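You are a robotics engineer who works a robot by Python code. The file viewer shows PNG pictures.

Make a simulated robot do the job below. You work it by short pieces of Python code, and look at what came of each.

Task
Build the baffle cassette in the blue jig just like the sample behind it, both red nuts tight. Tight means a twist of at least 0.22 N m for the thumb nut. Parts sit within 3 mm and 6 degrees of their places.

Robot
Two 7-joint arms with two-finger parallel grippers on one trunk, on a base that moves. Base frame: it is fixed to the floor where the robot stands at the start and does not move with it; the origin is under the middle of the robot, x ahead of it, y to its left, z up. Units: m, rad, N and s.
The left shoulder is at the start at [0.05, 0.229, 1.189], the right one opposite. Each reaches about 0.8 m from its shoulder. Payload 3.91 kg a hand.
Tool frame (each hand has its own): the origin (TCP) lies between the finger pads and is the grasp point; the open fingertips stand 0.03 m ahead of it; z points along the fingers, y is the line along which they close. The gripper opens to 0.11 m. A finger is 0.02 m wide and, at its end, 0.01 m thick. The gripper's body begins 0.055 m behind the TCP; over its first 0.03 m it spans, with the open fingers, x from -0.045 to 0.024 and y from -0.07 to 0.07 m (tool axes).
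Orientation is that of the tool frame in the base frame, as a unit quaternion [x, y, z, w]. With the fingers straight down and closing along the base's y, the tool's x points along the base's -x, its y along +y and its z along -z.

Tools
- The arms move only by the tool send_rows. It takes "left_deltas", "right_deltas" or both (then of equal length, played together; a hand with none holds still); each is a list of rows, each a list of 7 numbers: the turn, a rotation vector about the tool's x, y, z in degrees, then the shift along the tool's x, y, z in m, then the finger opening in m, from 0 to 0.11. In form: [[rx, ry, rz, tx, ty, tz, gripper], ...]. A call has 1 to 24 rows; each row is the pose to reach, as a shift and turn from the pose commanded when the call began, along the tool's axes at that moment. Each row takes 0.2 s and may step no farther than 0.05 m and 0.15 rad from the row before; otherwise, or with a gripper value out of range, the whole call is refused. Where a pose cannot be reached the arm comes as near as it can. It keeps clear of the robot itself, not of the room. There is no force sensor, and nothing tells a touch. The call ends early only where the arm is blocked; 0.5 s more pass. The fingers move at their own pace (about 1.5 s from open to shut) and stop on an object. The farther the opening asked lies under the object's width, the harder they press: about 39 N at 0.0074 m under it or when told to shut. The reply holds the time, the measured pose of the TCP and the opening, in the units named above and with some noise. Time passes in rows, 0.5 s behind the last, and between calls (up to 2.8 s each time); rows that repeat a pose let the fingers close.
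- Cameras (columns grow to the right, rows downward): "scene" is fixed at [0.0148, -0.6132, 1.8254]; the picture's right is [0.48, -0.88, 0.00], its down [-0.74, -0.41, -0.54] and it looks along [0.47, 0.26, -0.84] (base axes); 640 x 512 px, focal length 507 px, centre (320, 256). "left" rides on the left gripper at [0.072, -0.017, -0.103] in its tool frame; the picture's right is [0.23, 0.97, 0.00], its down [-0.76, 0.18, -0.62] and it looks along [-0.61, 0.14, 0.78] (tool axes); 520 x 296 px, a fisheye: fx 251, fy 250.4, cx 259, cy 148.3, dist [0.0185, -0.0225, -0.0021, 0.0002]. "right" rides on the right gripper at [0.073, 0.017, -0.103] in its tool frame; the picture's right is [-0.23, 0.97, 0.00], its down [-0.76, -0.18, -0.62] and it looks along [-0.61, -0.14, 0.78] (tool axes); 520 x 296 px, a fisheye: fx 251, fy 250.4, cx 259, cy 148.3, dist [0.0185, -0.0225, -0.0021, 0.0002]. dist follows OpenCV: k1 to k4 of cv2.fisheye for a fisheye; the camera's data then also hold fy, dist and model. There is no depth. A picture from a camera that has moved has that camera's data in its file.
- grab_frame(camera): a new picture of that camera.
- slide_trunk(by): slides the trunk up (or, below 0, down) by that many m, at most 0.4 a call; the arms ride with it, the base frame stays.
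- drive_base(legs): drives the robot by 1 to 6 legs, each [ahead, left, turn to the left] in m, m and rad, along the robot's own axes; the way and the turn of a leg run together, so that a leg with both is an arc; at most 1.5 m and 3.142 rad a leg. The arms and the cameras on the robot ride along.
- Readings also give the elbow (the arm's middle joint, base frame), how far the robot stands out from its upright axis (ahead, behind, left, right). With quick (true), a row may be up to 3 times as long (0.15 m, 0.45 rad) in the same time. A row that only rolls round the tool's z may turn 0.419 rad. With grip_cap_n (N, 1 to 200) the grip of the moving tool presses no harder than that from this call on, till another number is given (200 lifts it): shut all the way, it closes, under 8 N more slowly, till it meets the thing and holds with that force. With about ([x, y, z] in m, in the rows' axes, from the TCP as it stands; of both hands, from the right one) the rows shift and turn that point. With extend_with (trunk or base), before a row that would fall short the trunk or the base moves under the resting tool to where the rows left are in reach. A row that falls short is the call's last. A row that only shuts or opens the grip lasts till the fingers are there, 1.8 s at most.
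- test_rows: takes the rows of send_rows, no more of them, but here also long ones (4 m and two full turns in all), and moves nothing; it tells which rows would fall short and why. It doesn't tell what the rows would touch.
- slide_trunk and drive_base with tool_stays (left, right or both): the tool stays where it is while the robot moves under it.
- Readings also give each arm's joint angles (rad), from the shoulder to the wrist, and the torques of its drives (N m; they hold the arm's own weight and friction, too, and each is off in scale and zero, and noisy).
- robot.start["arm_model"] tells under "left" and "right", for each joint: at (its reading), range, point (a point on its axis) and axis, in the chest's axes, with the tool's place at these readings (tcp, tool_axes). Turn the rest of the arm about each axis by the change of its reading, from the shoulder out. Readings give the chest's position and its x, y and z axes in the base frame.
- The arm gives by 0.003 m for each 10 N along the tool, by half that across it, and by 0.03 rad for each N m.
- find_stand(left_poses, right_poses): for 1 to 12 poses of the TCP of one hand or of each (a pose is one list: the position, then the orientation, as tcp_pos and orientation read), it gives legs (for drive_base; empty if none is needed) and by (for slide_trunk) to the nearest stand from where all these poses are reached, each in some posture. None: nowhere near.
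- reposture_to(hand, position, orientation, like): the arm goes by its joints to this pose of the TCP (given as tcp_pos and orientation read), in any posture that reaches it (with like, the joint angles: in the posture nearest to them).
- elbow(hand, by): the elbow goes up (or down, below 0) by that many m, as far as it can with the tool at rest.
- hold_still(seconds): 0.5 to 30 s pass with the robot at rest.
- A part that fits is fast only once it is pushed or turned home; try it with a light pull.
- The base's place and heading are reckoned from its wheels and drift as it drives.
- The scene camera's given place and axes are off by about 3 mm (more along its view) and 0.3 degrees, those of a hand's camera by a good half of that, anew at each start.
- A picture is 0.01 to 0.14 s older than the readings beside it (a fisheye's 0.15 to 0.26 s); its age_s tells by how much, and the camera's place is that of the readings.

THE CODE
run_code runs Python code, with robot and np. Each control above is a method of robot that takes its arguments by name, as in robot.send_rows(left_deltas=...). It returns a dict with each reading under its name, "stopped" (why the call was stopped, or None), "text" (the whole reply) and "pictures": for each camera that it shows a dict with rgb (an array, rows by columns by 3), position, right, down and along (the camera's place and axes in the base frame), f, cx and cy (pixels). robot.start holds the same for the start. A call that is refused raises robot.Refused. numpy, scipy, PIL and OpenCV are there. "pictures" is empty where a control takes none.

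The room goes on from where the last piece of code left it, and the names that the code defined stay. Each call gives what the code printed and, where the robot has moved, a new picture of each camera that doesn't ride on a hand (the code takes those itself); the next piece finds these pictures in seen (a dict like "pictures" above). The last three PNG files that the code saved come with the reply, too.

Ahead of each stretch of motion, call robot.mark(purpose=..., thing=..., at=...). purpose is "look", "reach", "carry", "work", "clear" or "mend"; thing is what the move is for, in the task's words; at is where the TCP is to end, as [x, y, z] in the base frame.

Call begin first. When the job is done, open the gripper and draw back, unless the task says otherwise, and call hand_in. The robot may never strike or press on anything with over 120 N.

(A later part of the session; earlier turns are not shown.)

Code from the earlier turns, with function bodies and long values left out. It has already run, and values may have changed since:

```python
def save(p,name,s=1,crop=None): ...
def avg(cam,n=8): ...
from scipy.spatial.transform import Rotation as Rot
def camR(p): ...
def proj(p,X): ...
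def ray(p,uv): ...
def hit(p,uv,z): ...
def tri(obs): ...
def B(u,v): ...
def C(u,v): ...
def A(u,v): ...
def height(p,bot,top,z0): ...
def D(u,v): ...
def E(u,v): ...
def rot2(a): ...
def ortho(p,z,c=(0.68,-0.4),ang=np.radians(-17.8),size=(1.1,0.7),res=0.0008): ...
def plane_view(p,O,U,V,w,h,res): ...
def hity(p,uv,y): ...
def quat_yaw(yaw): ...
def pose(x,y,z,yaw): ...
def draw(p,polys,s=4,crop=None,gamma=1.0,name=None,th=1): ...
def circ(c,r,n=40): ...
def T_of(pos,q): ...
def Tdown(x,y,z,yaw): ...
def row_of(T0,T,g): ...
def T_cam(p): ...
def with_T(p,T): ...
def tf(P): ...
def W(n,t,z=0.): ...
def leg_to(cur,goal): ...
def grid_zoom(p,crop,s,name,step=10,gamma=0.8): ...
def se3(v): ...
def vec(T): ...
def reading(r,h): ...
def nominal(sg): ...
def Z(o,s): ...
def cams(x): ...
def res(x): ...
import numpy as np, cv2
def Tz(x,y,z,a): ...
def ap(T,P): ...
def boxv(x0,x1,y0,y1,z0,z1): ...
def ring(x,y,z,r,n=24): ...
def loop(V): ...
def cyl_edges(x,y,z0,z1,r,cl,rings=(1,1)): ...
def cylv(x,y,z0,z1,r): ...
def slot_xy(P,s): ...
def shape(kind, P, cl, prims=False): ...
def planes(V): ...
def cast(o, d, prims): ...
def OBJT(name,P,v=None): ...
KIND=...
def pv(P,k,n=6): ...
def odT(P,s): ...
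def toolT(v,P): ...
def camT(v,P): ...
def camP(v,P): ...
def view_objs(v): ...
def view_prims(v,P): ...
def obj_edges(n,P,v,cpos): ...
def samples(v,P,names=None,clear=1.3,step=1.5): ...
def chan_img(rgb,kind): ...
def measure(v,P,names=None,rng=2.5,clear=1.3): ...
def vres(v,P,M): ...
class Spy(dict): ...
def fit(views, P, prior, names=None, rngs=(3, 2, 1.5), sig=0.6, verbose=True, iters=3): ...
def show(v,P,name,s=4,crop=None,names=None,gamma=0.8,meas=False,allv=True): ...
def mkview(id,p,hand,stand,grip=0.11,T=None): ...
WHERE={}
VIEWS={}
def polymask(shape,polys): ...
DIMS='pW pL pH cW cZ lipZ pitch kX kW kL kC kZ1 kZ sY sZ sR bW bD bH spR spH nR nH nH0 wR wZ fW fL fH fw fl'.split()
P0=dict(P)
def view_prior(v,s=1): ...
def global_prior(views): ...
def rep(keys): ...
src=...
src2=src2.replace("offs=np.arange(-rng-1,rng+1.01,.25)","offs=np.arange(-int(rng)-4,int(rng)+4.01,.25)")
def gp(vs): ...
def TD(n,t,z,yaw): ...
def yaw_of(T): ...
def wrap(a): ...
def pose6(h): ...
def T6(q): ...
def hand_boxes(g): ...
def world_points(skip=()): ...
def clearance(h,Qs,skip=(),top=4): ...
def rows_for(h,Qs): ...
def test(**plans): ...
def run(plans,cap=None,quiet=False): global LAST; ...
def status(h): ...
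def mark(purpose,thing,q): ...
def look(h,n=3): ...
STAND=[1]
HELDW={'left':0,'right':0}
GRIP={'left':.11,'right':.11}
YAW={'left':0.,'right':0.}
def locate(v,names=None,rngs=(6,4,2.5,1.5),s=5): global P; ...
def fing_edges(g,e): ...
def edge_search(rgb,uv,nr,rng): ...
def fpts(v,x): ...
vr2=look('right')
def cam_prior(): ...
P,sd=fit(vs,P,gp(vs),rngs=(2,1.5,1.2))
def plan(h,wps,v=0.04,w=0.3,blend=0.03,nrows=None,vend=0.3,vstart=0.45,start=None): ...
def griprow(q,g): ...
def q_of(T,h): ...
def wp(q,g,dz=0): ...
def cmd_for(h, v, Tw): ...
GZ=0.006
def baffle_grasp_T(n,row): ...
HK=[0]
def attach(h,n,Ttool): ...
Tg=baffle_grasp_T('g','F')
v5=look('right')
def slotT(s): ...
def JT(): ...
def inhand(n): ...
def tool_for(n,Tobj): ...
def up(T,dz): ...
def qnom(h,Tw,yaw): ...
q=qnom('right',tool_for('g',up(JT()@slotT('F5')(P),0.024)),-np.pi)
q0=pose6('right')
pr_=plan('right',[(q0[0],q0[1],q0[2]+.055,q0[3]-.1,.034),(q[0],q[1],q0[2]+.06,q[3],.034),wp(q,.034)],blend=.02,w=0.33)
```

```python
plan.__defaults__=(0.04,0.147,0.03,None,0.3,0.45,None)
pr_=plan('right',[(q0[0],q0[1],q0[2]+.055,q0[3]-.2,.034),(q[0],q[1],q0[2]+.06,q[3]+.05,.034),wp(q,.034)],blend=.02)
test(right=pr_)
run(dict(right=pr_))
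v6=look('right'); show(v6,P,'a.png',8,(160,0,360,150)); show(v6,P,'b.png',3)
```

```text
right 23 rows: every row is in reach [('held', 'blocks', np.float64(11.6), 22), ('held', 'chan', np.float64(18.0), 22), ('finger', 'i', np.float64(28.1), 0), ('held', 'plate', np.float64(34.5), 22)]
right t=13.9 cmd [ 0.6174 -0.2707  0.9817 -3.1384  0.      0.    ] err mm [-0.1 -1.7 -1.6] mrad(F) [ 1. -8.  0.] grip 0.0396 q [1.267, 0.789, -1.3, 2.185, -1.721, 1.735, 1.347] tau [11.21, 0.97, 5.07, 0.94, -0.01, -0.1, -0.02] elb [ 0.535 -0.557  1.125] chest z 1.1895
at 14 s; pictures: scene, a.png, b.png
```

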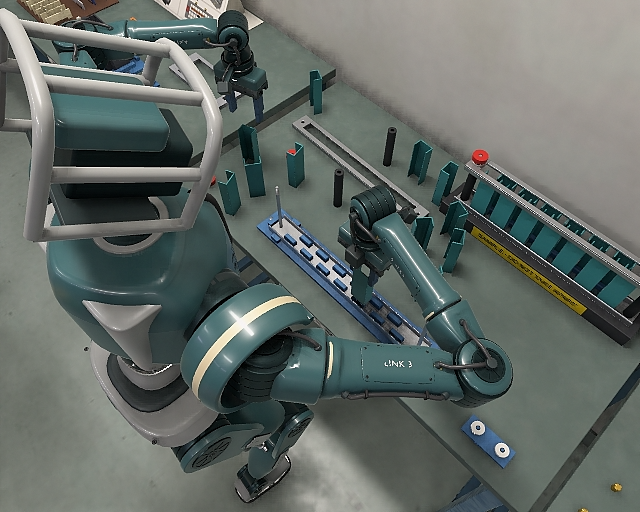

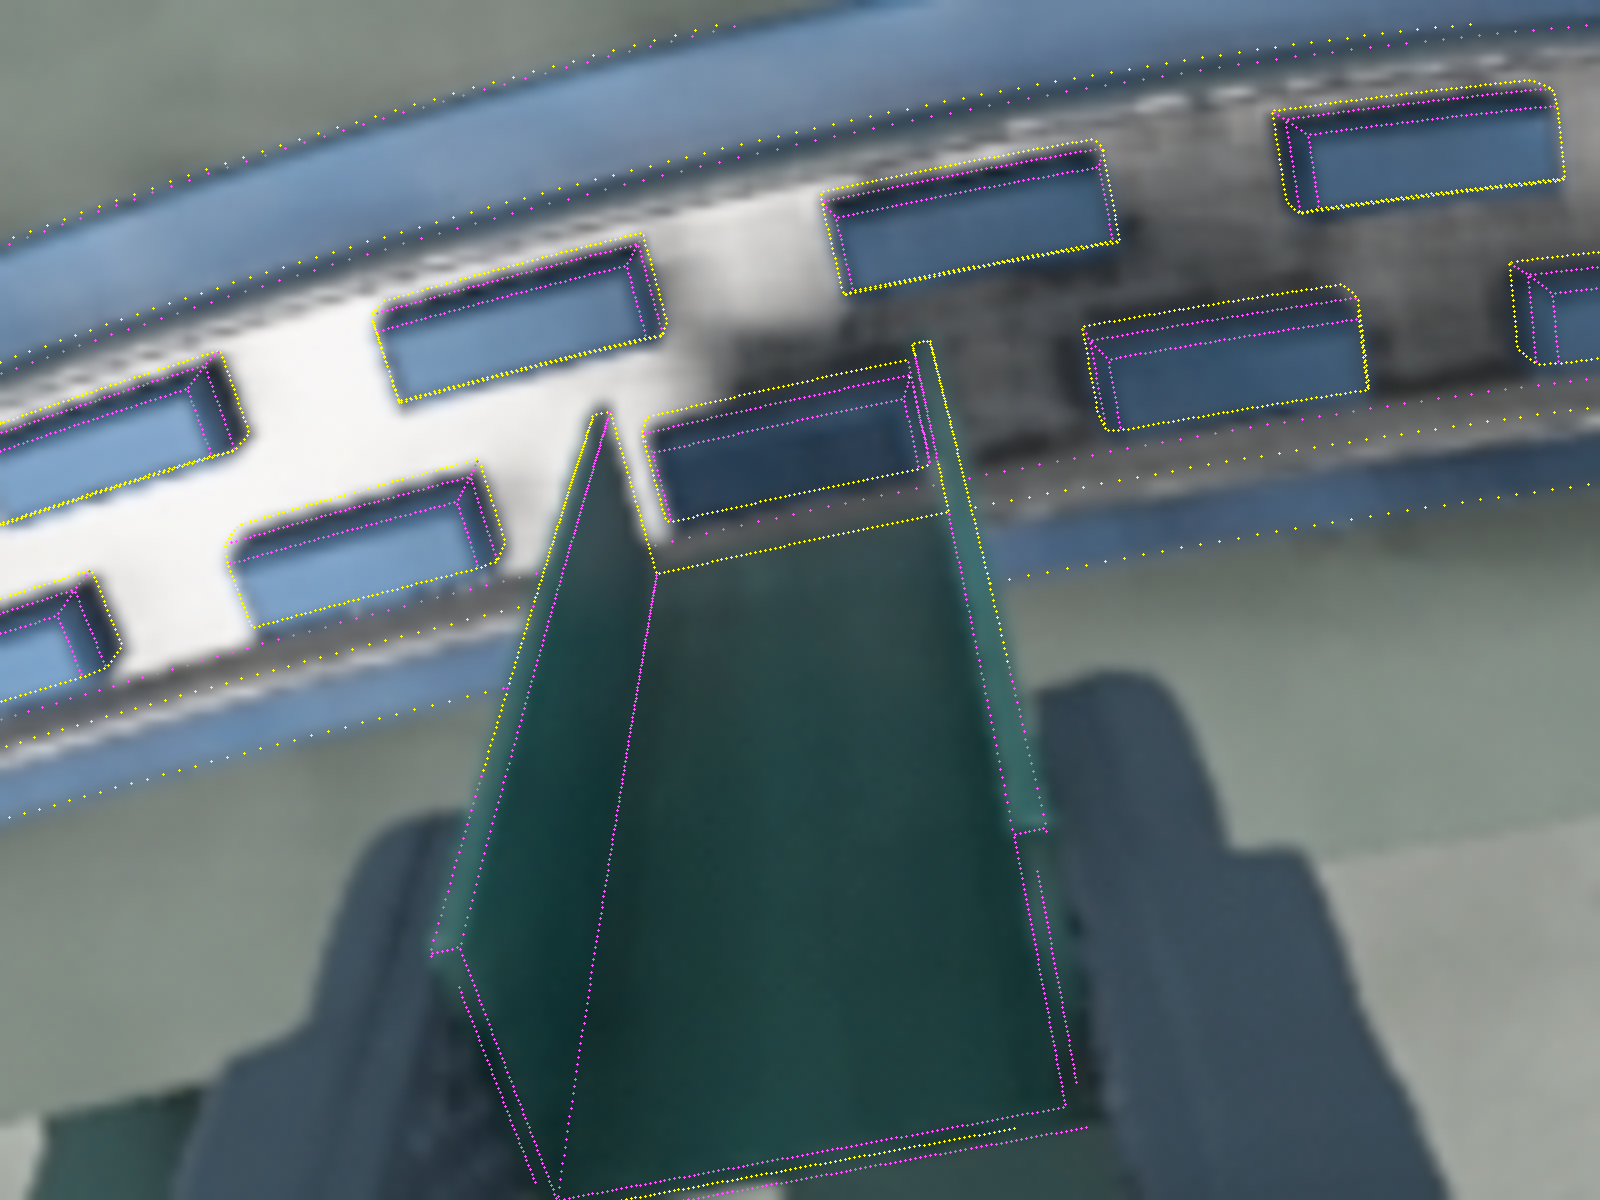

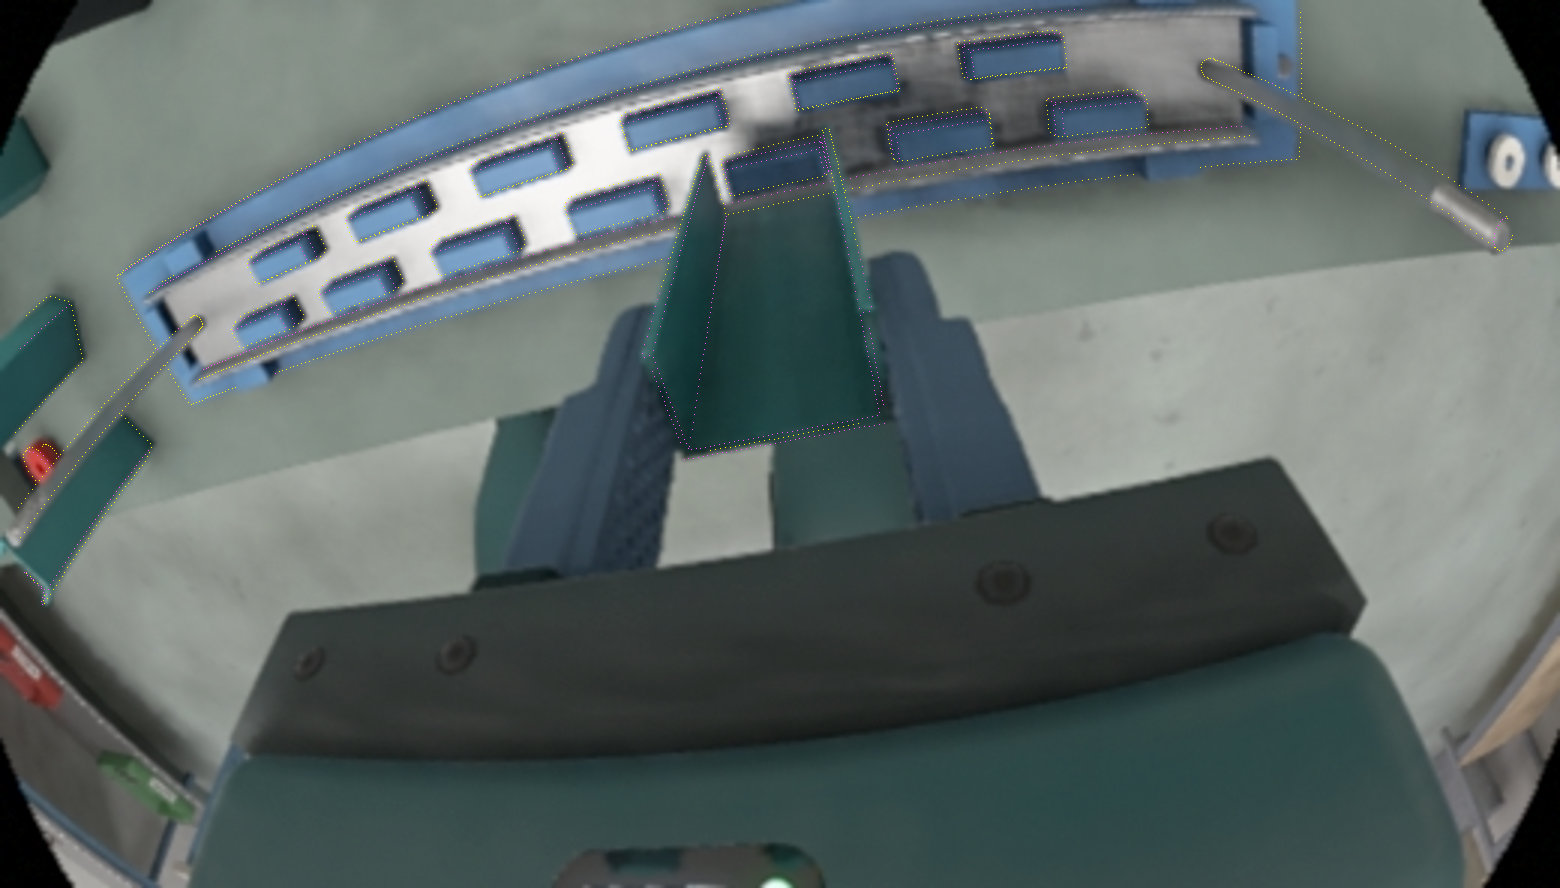

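```python
save((255*(v6['p']['rgb']/255.)**0.75).astype(np.uint8),'a.png',14,(120,30,235,110))
save((255*(v6['p']['rgb']/255.)**0.65).astype(np.uint8),'b.png',14,(320,0,435,70))
def hand_prior(n):
    k=WHERE[n][2]; return {k+'0':(0,.0015),k+'1':(0,.0007),k+'2':(0,.0008),k+'3':(0,.004),k+'4':(0,.012),k+'5':(0,.008)}
def gp2(vs):
    pr=gp(vs); pr['bT']=(0.002,0.0003)
    for v in vs:
        for n,w in v['where'].items():
            if w and w[0]=='hand' and w[1]==v['hand']:
                k=w[2]; pr.update({k+'0':(0,.0015),k+'1':(0,.0007),k+'2':(0,.0008),k+'3':(0,.004),k+'4':(0,.012),k+'5':(0,.008)})
    return pr
vs=list(VIEWS.values())
P,sd=fit(vs,P,gp2(vs),rngs=(2,1.5,1.2))
rep(DIMS+['bT','zt','Jx','Jy','Ja']); rep([k for k in sd if k[:4] in('left','righ','bias') or k[0]=='H'])
for v in vs: print(v['id'],np.round(pv(P,v['id']+'_')*1e3,1))
print('in slot',vec(np.linalg.inv(JT()@slotT('F5')(P))@OBJT('g',P,v6))*1e3)
show(v6,P,'c.png',14,(120,30,235,110))
```

```text
S 2496 med|r| 0.11; L0 688 med|r| 0.20; R0 625 med|r| 0.28; L1 2467 med|r| 0.17; R1 1301 med|r| 0.16; S1 1012 med|r| 0.15; v3 924 med|r| 0.09; v4 1453 med|r| 0.09; v5 1069 med|r| 0.10; v6 1913 med|r| 0.18; 
pW 0.0802(0.3)  pL 0.5232(0.7)  pH 0.0079(0.3)  cW 0.0500(0.2)  cZ 0.0133(0.2)  lipZ 0.0190(0.2)  pitch 0.0558(0.1)  kX 0.0119(0.0)  kW 0.0124(0.2)  kL 0.0337(0.2)  kC 0.0012(0.1)  kZ1 0.0211(0.3)  kZ 0.0261(0.3)  sY 0.2153(0.3)  sZ 0.1572(0.3)  sR 0.0039(0.1)  bW 0.0393(0.1)  bD 0.0230(0.1)  bH 0.1187(0.2)  spR 0.0107(0.1)  spH 0.1196(0.3)  nR 0.0164(0.3)  nH 0.0172(0.6)  nH0 0.0136(0.9)  wR 0.0131(0.2)  wZ 0.0145(0.5)  fW 0.0485(0.3)  fL 0.4606(0.9)  fH 0.0179(0.3)  fw 0.0306(0.2)  fl 0.3969(1.1)  bT 0.0020(0.1)  zt 0.8194(0.6)  Jx 0.6264(0.3)  Jy -0.2148(0.3)  Ja 0.0030(1.2)
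left0 0.0022(0.3)  right0 0.0003(0.3)  left1 -0.0036(0.4)  right1 0.0006(0.3)  left2 -0.0026(0.5)  right2 0.0025(0.4)  left3 -0.0001(1.1)  right3 0.0016(0.8)  left4 -0.0005(1.2)  right4 0.0007(1.0)  left5 0.0017(1.3)  right5 -0.0009(1.2)  bias_Sbaffle 0.0578(35.4)  bias_Sblocks -0.1206(46.0)  bias_Splate -0.0973(69.9)  bias_Sspacer 0.0206(67.9)  bias_Sstuds -0.0493(68.6)  bias_Snut 0.0299(104.8)  bias_Swasher -0.0250(114.0)  bias_leftbaffle 0.0354(38.2)  bias_leftblocks 0.0224(51.8)  bias_leftplate -0.0756(81.1)  bias_leftspacer -0.0389(81.3)  bias_leftstuds 0.0032(76.0)  bias_leftnut 0.0499(111.9)  bias_leftwasher 0.0000(150.0)  bias_rightbaffle -0.0129(53.4)  bias_rightblocks -0.0760(64.2)  bias_rightplate -0.0611(93.1)  bias_rightspacer -0.1206(88.9)  bias_rightstuds -0.0129(96.0)  bias_rightnut 0.0176(119.5)  bias_rightwasher -0.0602(100.1)  H1_0 0.0009(0.4)  H1_1 0.0003(0.3)  H1_2 -0.0002(0.5)  H1_3 0.0025(1.6)  H1_4 0.0050(2.6)  H1_5 0.0019(6.2)
S [0. 0. 0. 0. 0. 0.]
L0 [-0.1  0.4  0.2 -1.  -0.5 -0.2]
R0 [ 0.1 -0.2  0.4 -0.5 -0.   0.5]
L1 [ 0.2  0.1 -0.1  0.2  0.3 -0.5]
R1 [-0.1  1.2  0.   0.9 -0.3 -0.3]
S1 [0. 0. 0. 0. 0. 0.]
v3 [ 0.5 -1.6 -0.2  0.2 -0.1  0.6]
v4 [ 0.3 -0.2  0.9 -0.5  1.1  0.8]
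v5 [ 0.4 -0.1 -0.7 -0.1  0.4 -0.2]
v6 [ 0.6  0.3 -0.8  0.9 -1.5 -0.7]
in slot [ 2.689  -0.5041 25.1033  3.9888 -9.9308 -0.3259]
at 14 s; pictures: a.png, b.png, c.png
```

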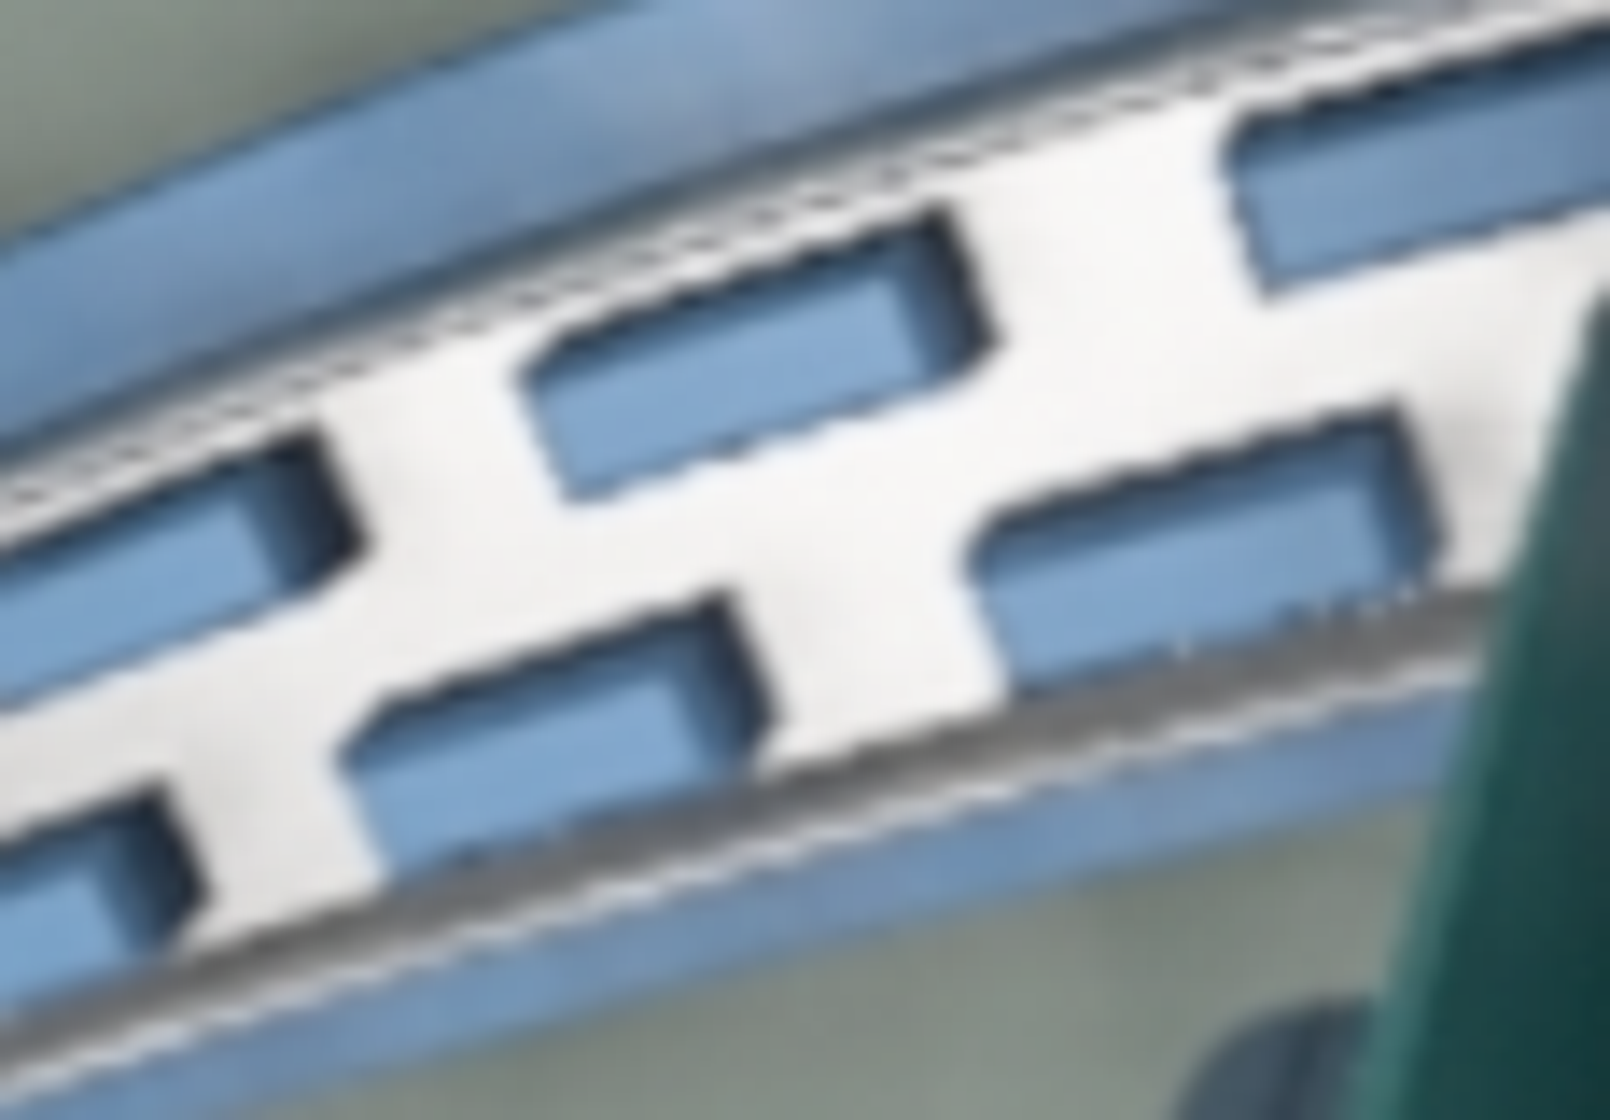

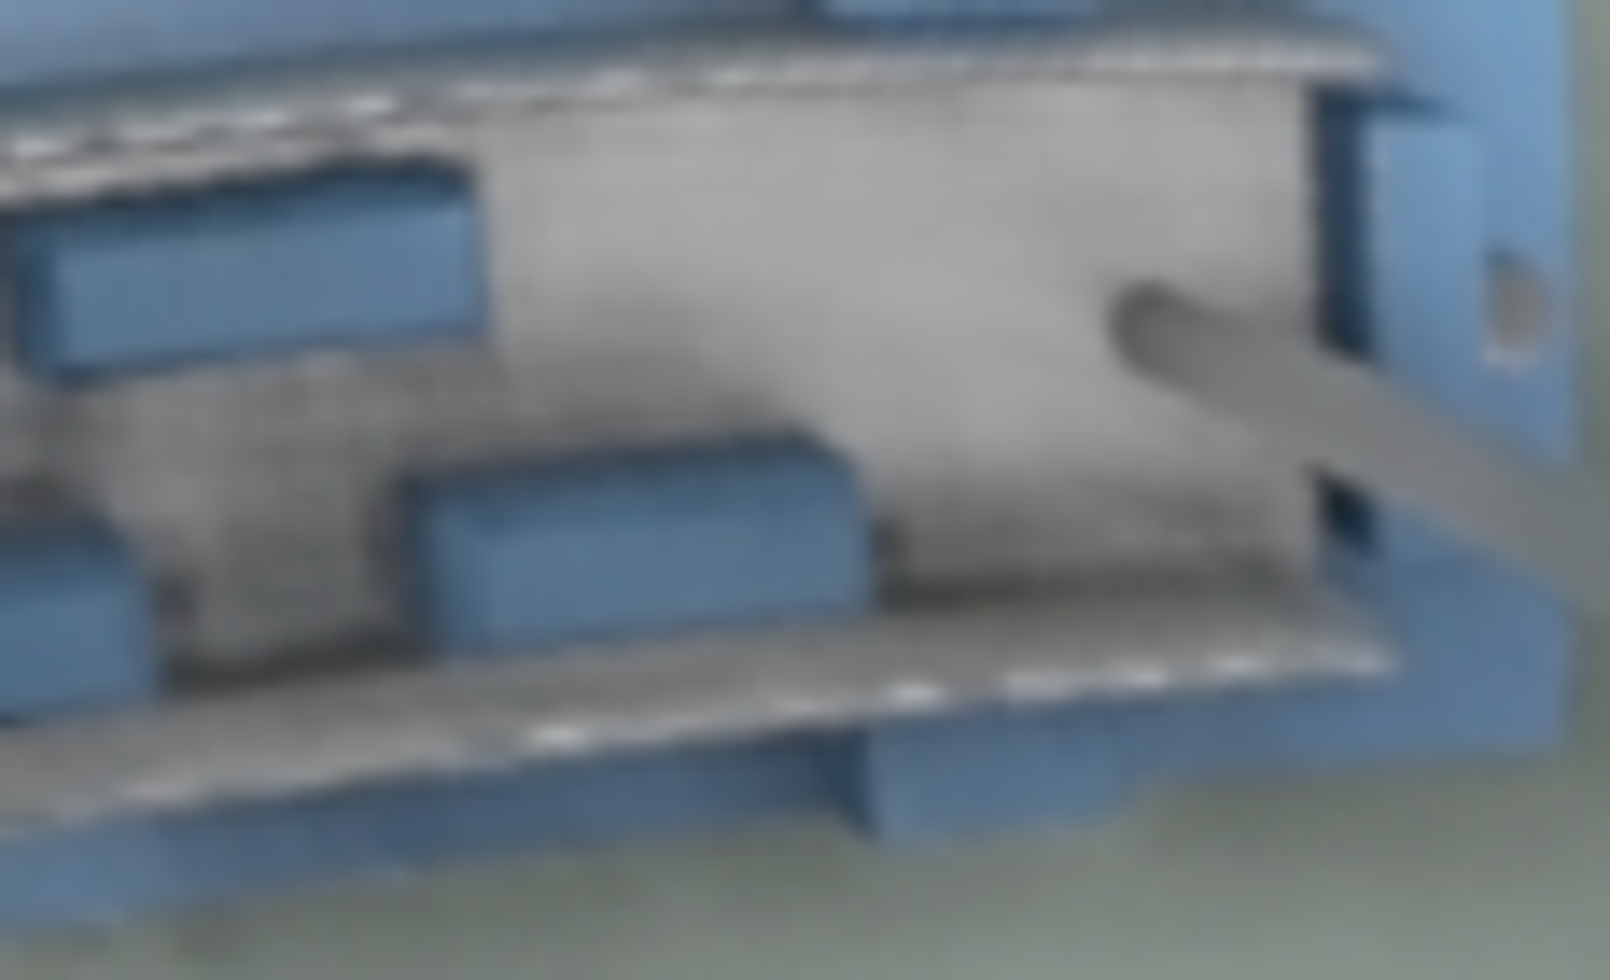

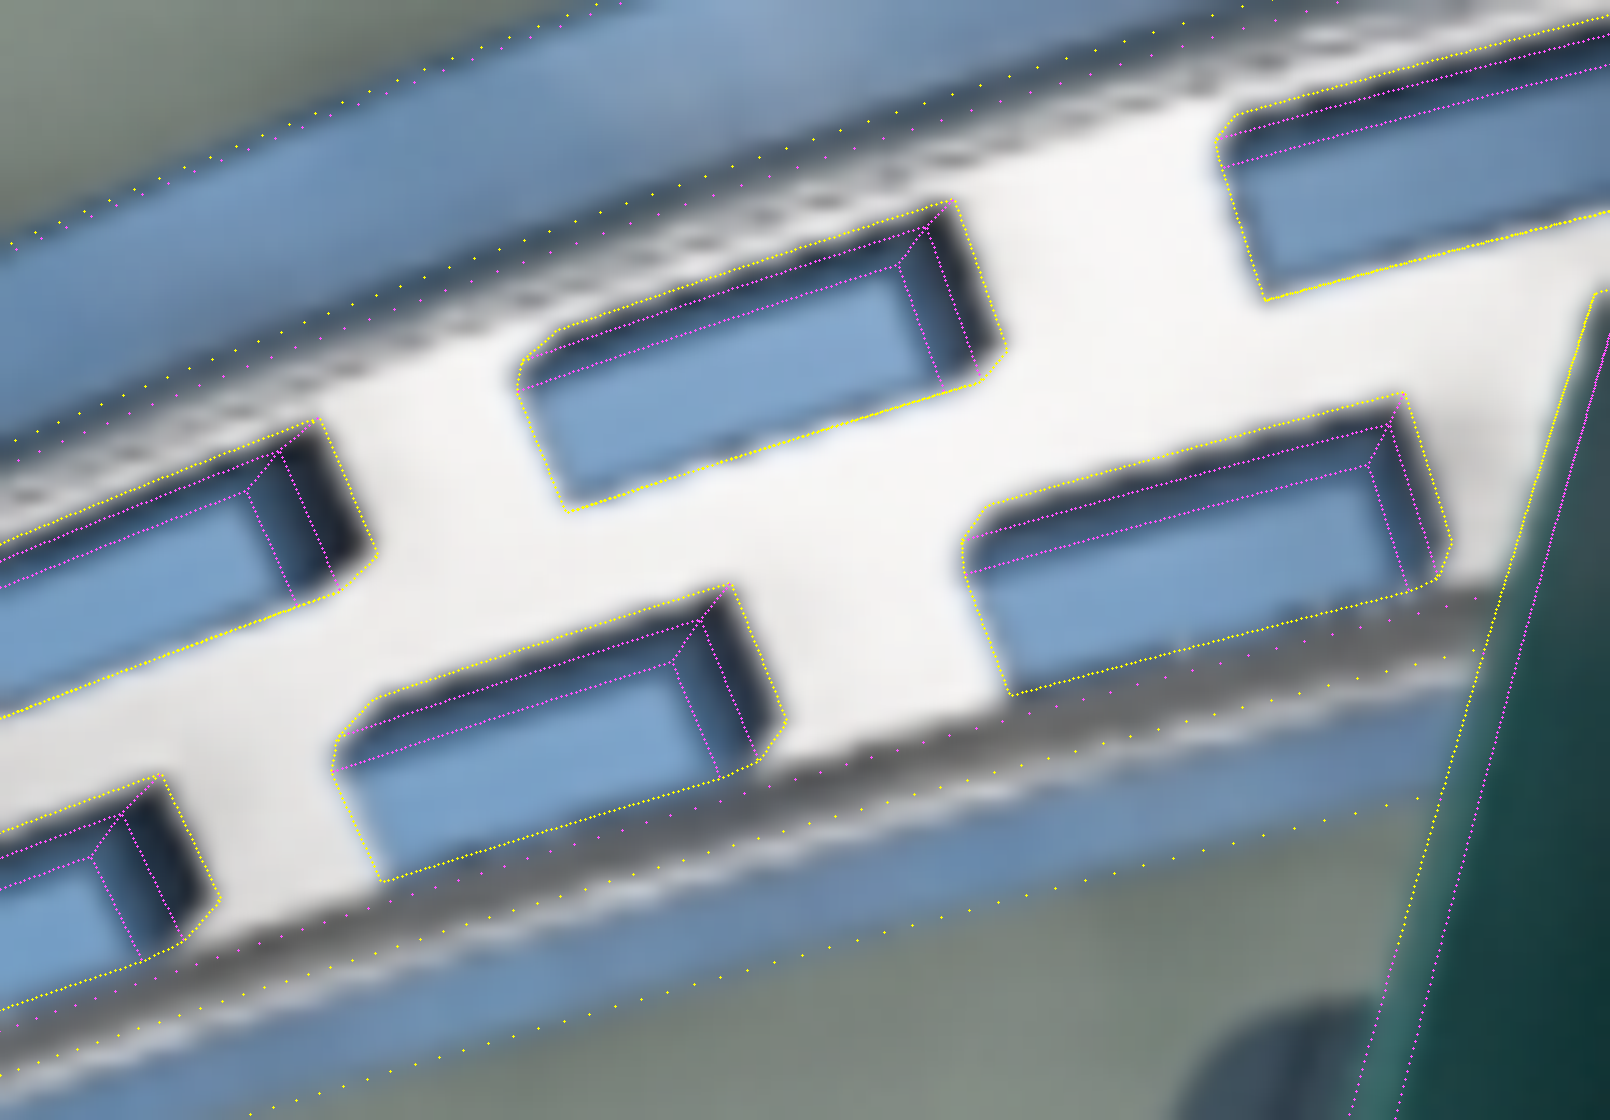

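```python
import matplotlib; matplotlib.use('Agg'); import matplotlib.pyplot as plt
def unroll(v,y0,y1,z=0.0133,x0=-0.05,x1=0.05,res=0.0001):
    c=camP(v,P);xs=np.arange(x0,x1,res);ys=np.arange(y0,y1,0.0003)
    X,Y=np.meshgrid(xs,ys);uv=proj(c,ap(JT(),np.stack([X,Y,np.full(X.shape,z)],-1)))-.5
    return xs,cv2.remap(c['rgb'],uv[...,0].astype(np.float32),uv[...,1].astype(np.float32),cv2.INTER_CUBIC),ap(np.linalg.inv(JT()),c['position'])
fig,ax=plt.subplots(5,1,figsize=(16,15))
for a,(k,y0,y1) in zip(ax,[('v6',-0.03,0.06),('v6',-0.23,-0.14),('R1',-0.23,-0.14),('R0',-0.1,0.0),('S',-0.23,-0.14)]):
    xs,im,cp=unroll(VIEWS[k],y0,y1); a.imshow(im,extent=(-50,50,y1*1e3,y0*1e3),aspect='auto'); a.set_xticks(np.arange(-50,51,2)); a.set_title('%s cam %s slope %.3f'%(k,cp,cp[0]/(cp[2]-.0133)))
plt.tight_layout();plt.savefig('a.png',dpi=100);plt.close()
```

```text
Traceback (most recent call last):
  File "code31", line 2, in <module>
    import matplotlib; matplotlib.use('Agg'); import matplotlib.pyplot as plt
    ^^^^^^^^^^^^^^^^^
ModuleNotFoundError: No module named 'matplotlib'
at 14 s; pictures: none, as the robot has not moved
```

```python
def unroll(v,y0,y1,z=0.0133,x0=-0.05,x1=0.05,res=0.0000625,ny=230):
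    c=camP(v,P);xs=np.arange(x0,x1,res);ys=np.linspace(y0,y1,ny)
    X,Y=np.meshgrid(xs,ys);uv=proj(c,ap(JT(),np.stack([X,Y,np.full(X.shape,z)],-1)))-.5
    return xs,cv2.remap(c['rgb'],uv[...,0].astype(np.float32),uv[...,1].astype(np.float32),cv2.INTER_CUBIC),ap(np.linalg.inv(JT()),c['position'])
out=[]
for k,y0,y1 in [('v6',-0.03,0.06),('v6',-0.22,-0.14),('R1',-0.22,-0.14),('R0',-0.1,0.0),('S',-0.22,-0.14)]:
    xs,im,cp=unroll(VIEWS[k],y0,y1); im=(255*(im/255.)**.75).astype(np.uint8); bar=np.zeros((45,im.shape[1],3),np.uint8)
    for x in range(-48,50,2):
        u=int((x+50)*16); bar[:8,u]=255; cv2.putText(bar,str(x),(u-12,22),0,0.38,(255,255,0),1)
    cv2.putText(bar,'%s cam %s'%(k,cp),(10,40),0,0.5,(255,255,255),1); out+=[im,bar]
save(np.concatenate(out),'a.png')
```

```text
at 14 s; pictures: a.png
```

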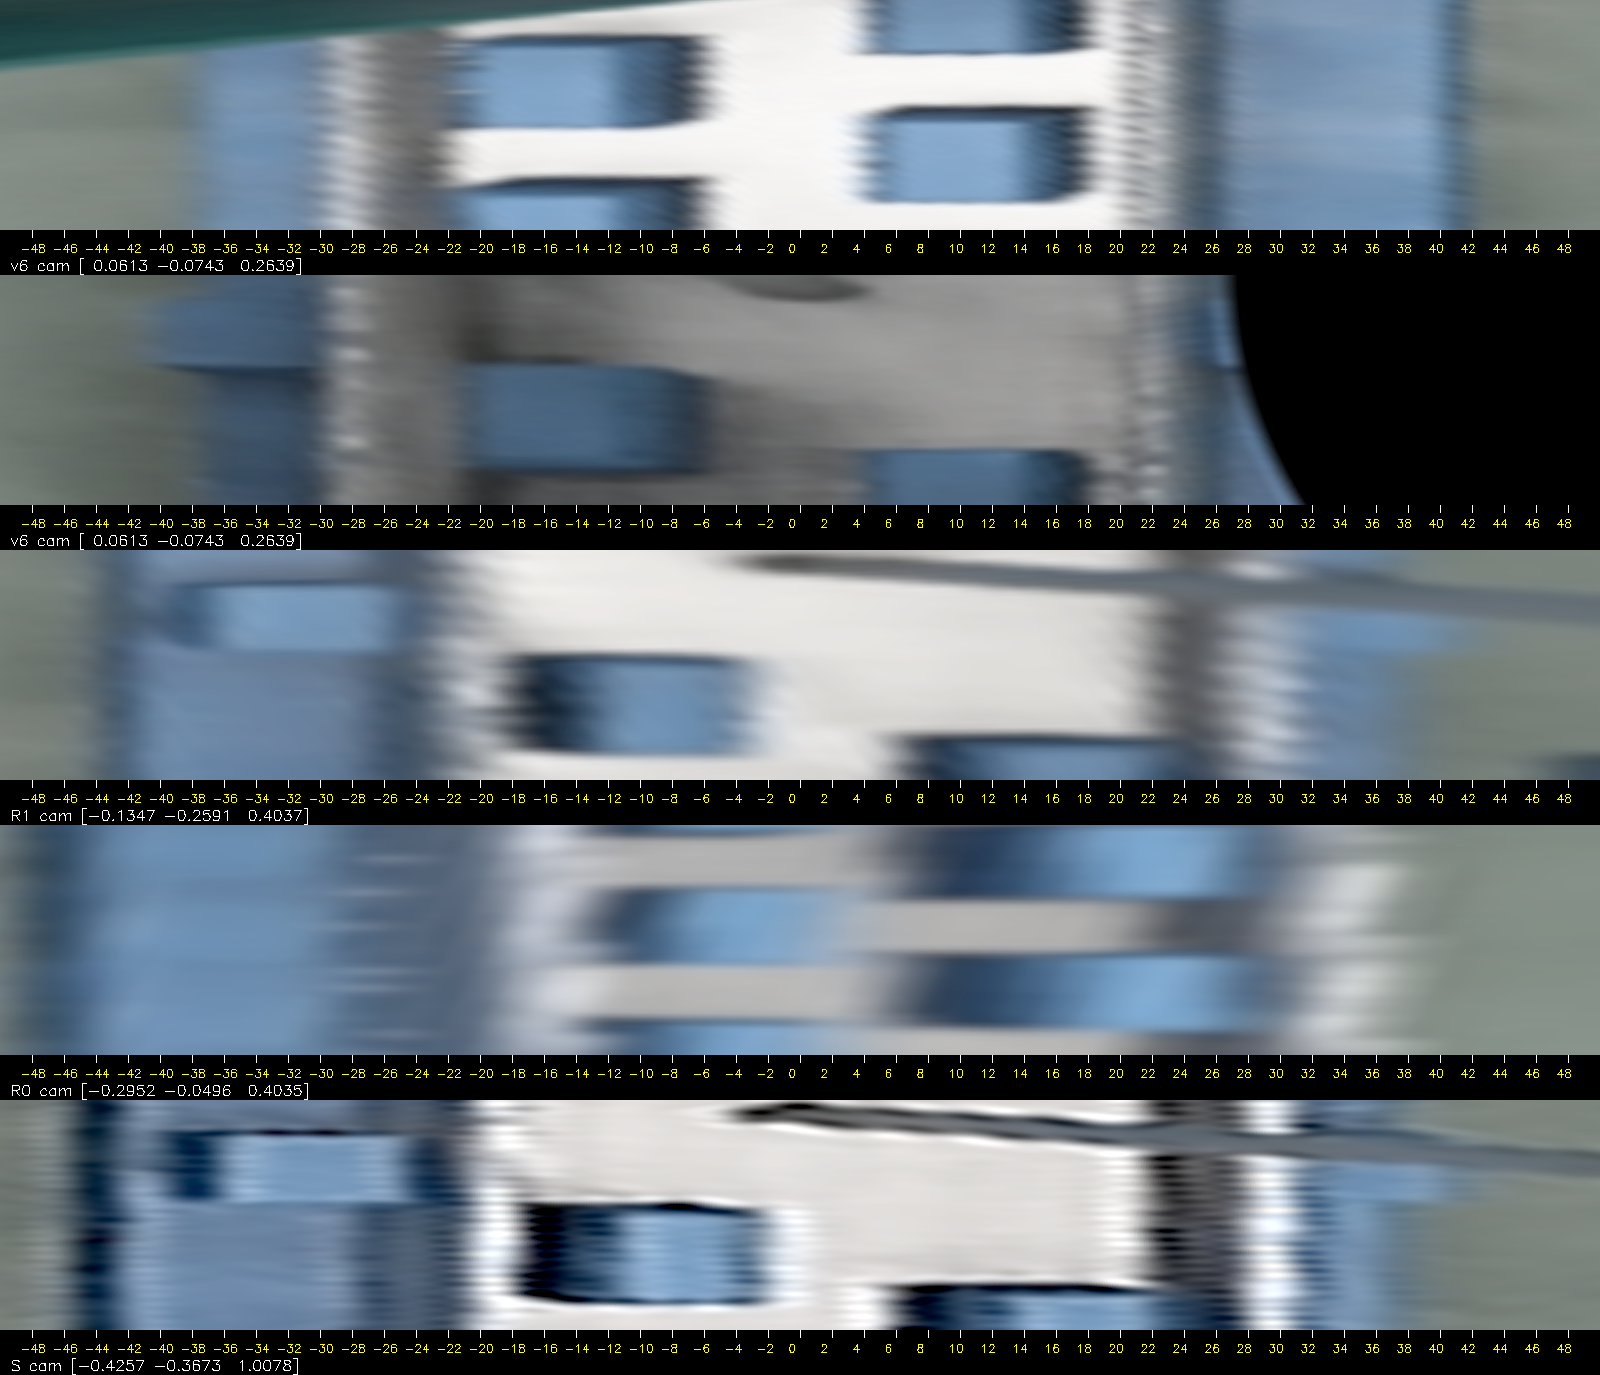

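```python
src=src.replace("Vs=[boxv(-w,w,-l,l,z0,z1),boxv(-w,-w+t,-l,l,z0,z2),boxv(w-t,w,-l,l,z0,z2)]",
"Vs=[boxv(-w,w,-l,l,z0,z1)]+[np.r_[boxv(*sorted([s*w,s*(w-t)]),-l,l,z0,z2)[:4],boxv(*sorted([s*w,s*(w-t+.0015)]),-l,l,z0,z2)[4:]] for s in(1,-1)]")
exec(src)
P.update(lipZ=0.0253,lipT=0.0034,bX=0.00935);P0['lipZ']=0.0253
def gp(vs):
    pr=global_prior(vs); pr['kC']=(0.0014,0.0001); pr['kZ1']=(0.021,0.0005); pr['lipZ']=(0.0253,0.0002);pr['cW']=(0.05,0.0002); return pr
def fit_hover(v,n,extra=(),names=None):
    global P
    pr=view_prior(v,3);pr.update(hand_prior(n))
    P,s=fit([v],P,pr,names,rngs=(3.5,2,1.3),verbose=False)
    print(v['id'],'view',np.round(pv(P,v['id']+'_')*1e3,1),'in hand',np.round(pv(P,WHERE[n][2])*1e3,1))
def slot_err(n,s,v):
    e=vec(np.linalg.inv(JT()@slotT(s)(P))@OBJT(n,P,v))*1e3; print(n,s,'slot error mm/mrad',np.round(e,1)); return e
fit_hover(v6,'g');slot_err('g','F5',v6)
q=cmd_for('right',v6,tool_for('g',up(JT()@slotT('F5')(P),0.016)));print(q-pose6('right'))
pr_=plan('right',[wp(q,.034)],nrows=2)
run(dict(right=pr_))
v7=look('right');fit_hover(v7,'g');slot_err('g','F5',v7); show(v7,P,'a.png',10,(180,10,340,130))
```

```text
v6 view [ 0.7  0.3 -0.8  0.9 -2.  -0.8] in hand [-0.   0.2 -1.6  0.3 15.5  0.8]
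g F5 slot error mm/mrad [  2.7  -0.6  26.4   1.9 -20.    0.8]
[-0.0003  0.0009 -0.0104 -0.0008 -0.0019  0.02  ]
right t=14.6 cmd [ 0.6171 -0.2698  0.9713 -3.1393 -0.0019  0.02  ] err mm [-1.3 -0.5 -0.5] mrad(F) [-1. -4.  3.] grip 0.0396 q [1.248, 0.782, -1.312, 2.169, -1.73, 1.724, 1.34] tau [11.22, 0.41, 5.0, 1.72, -0.06, -0.09, 0.03] elb [ 0.53  -0.556  1.118] chest z 1.1895
v7 view [ 2.5  1.4 -1.7  2.3  2.7  1.2] in hand [-0.1  0.2 -1.4  0.8 15.6  1.6]
g F5 slot error mm/mrad [ 0.9 -0.3 17.2  1.  -3.  -1.2]
at 15 s; pictures: scene, a.png
```

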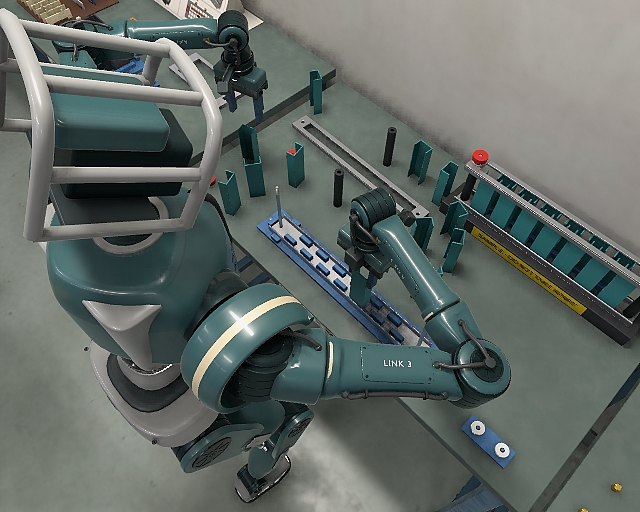

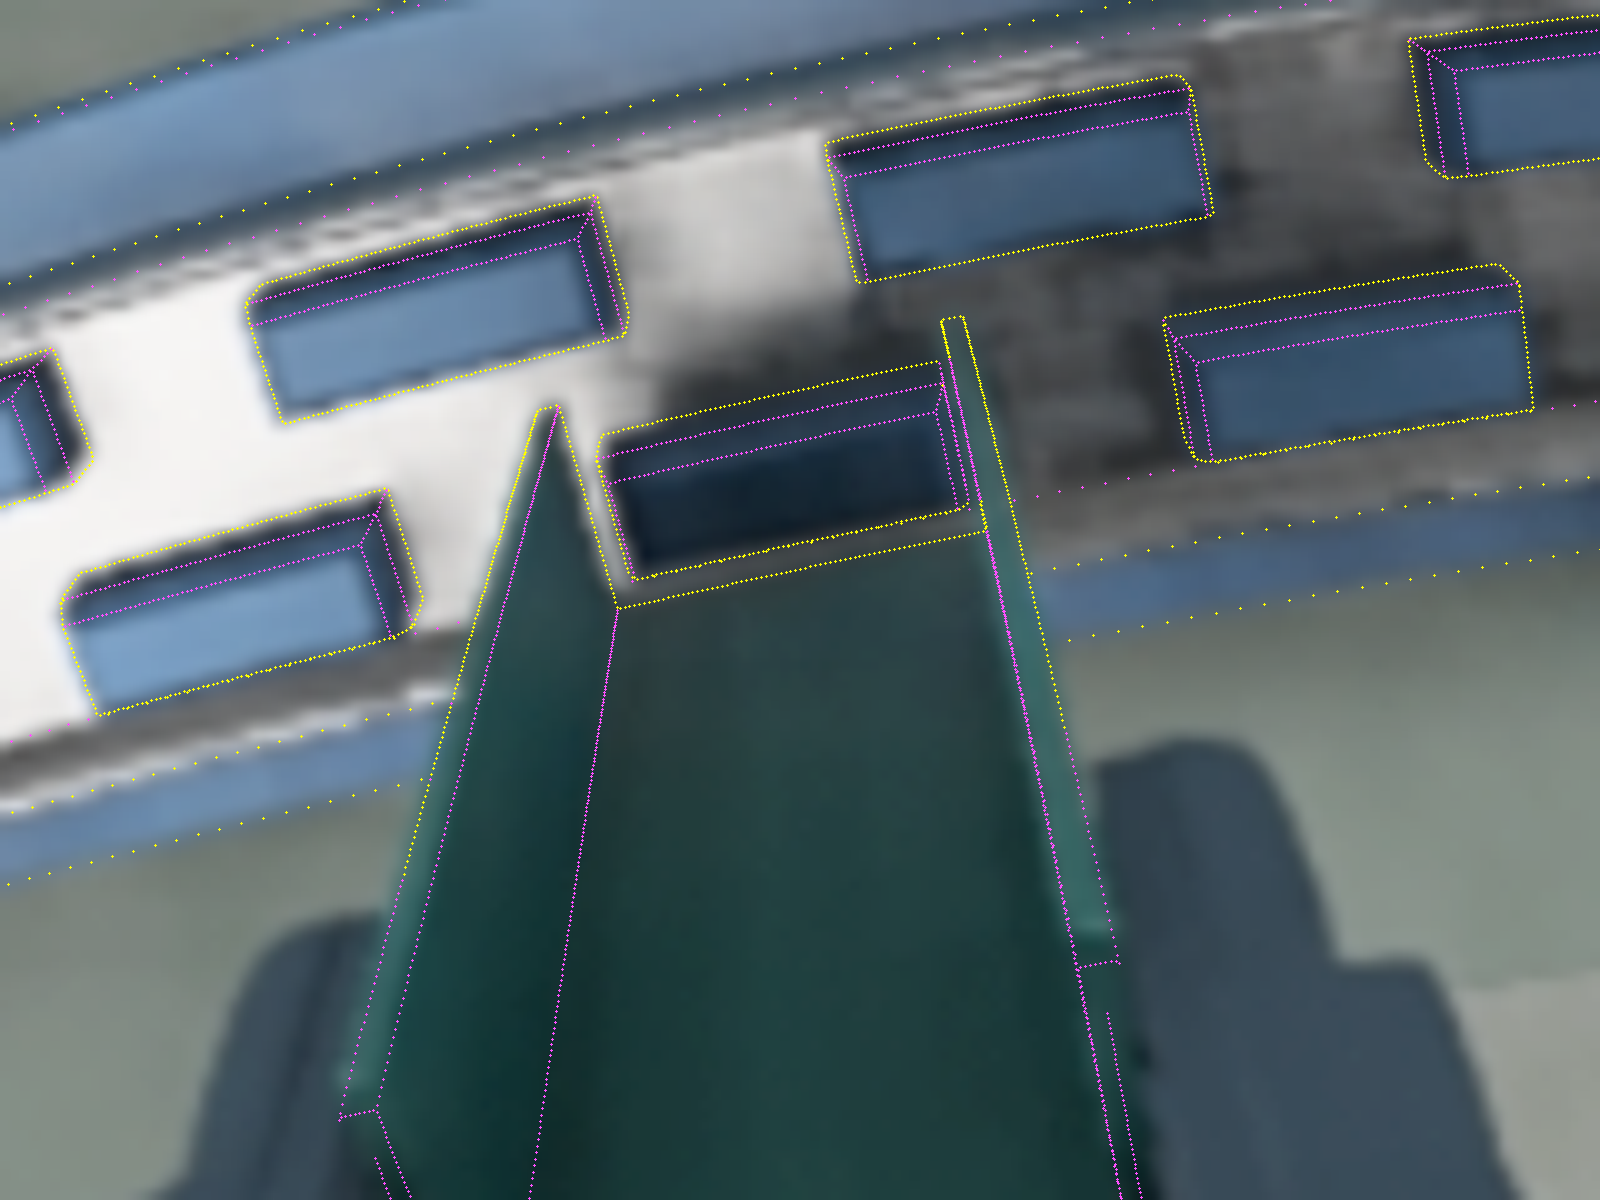

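```python
src2=src2.replace("ok=pk[I,j]&(b>5)","ok=pk[I,j]&(b>5)\n        if KIND[n]=='baffle': ok&=(s['ei'][m]<24)|((b>9)&(not(v['where'].get(n) and v['where'][n][0]=='hand'))&(v.get('gripped')!=n))")
_keep=(VIEWS,);exec(src2)
def hand_prior(n):
    k=WHERE[n][2]; return {k+'0':(0,.0004),k+'1':(0,.0005),k+'2':(0,.0003),k+'3':(0,.003),k+'4':(0,.004),k+'5':(0,.008)}
def grasp_fit(h,v,n):
    global P
    v['where'][n]=None; v['gripped']=n
    pr=view_prior(v,2);pr.update({n+'x':(P[n+'x'],.0007),n+'y':(P[n+'y'],.0007)})
    if KIND[n] in('baffle','frame'): pr[n+'a']=(P[n+'a'],.015)
    P2,s=fit([v],P,pr,None,rngs=(3.5,2,1.3),verbose=False)
    d=[P2[n+k]-P[n+k] for k in 'xya']
    for i in range(6): P[v['id']+'_%d'%i]=P2[v['id']+'_%d'%i]
    HK[0]+=1;key='H%d_'%HK[0]
    for i in range(6):P[key+str(i)]=0.
    Tin=np.linalg.inv(toolT(v,P2))@OBJT(n,P2,v)
    WHERE[n]=('hand',h,key,Tin); v['where'][n]=WHERE[n]
    print(v['id'],'view',np.round(pv(P,v['id']+'_')*1e3,1),'moved',np.round(np.array(d)*1e3,1),'in tool',np.round(Tin[:3,3]*1e3,1),'axis',np.round(Tin[:3,2]*1e3,1),'x',np.round(Tin[:3,0]*1e3,0))
grasp_fit('right',v5,'g')
for v in(v6,v7): v['where']['g']=WHERE['g']
fit_hover(v6,'g');slot_err('g','F5',v6);fit_hover(v7,'g');slot_err('g','F5',v7); show(v7,P,'a.png',10,(180,10,340,150))
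```

```text
v5 view [ 0.4 -0.1 -0.6 -0.2  0.6 -0.3] moved [-0.3  0.2 -2.5] in tool [  1.5   0.1 124.7] axis [   -6.7    -0.4 -1000. ] x [1000.   10.   -7.]
v6 view [ 0.7  0.3 -0.8  0.9 -2.  -0.8] in hand [ 0.   0.2 -0.1  2.2 -1.   0.2]
g F5 slot error mm/mrad [  2.2  -0.5  24.6   3.5 -10.1  -8.3]
v7 view [ 2.5  1.4 -1.7  2.4  2.7  1.2] in hand [-0.   0.2 -0.1  2.3 -1.   0.8]
g F5 slot error mm/mrad [  0.4  -0.1  15.5   2.2   6.9 -10. ]
at 15 s; pictures: a.png
```

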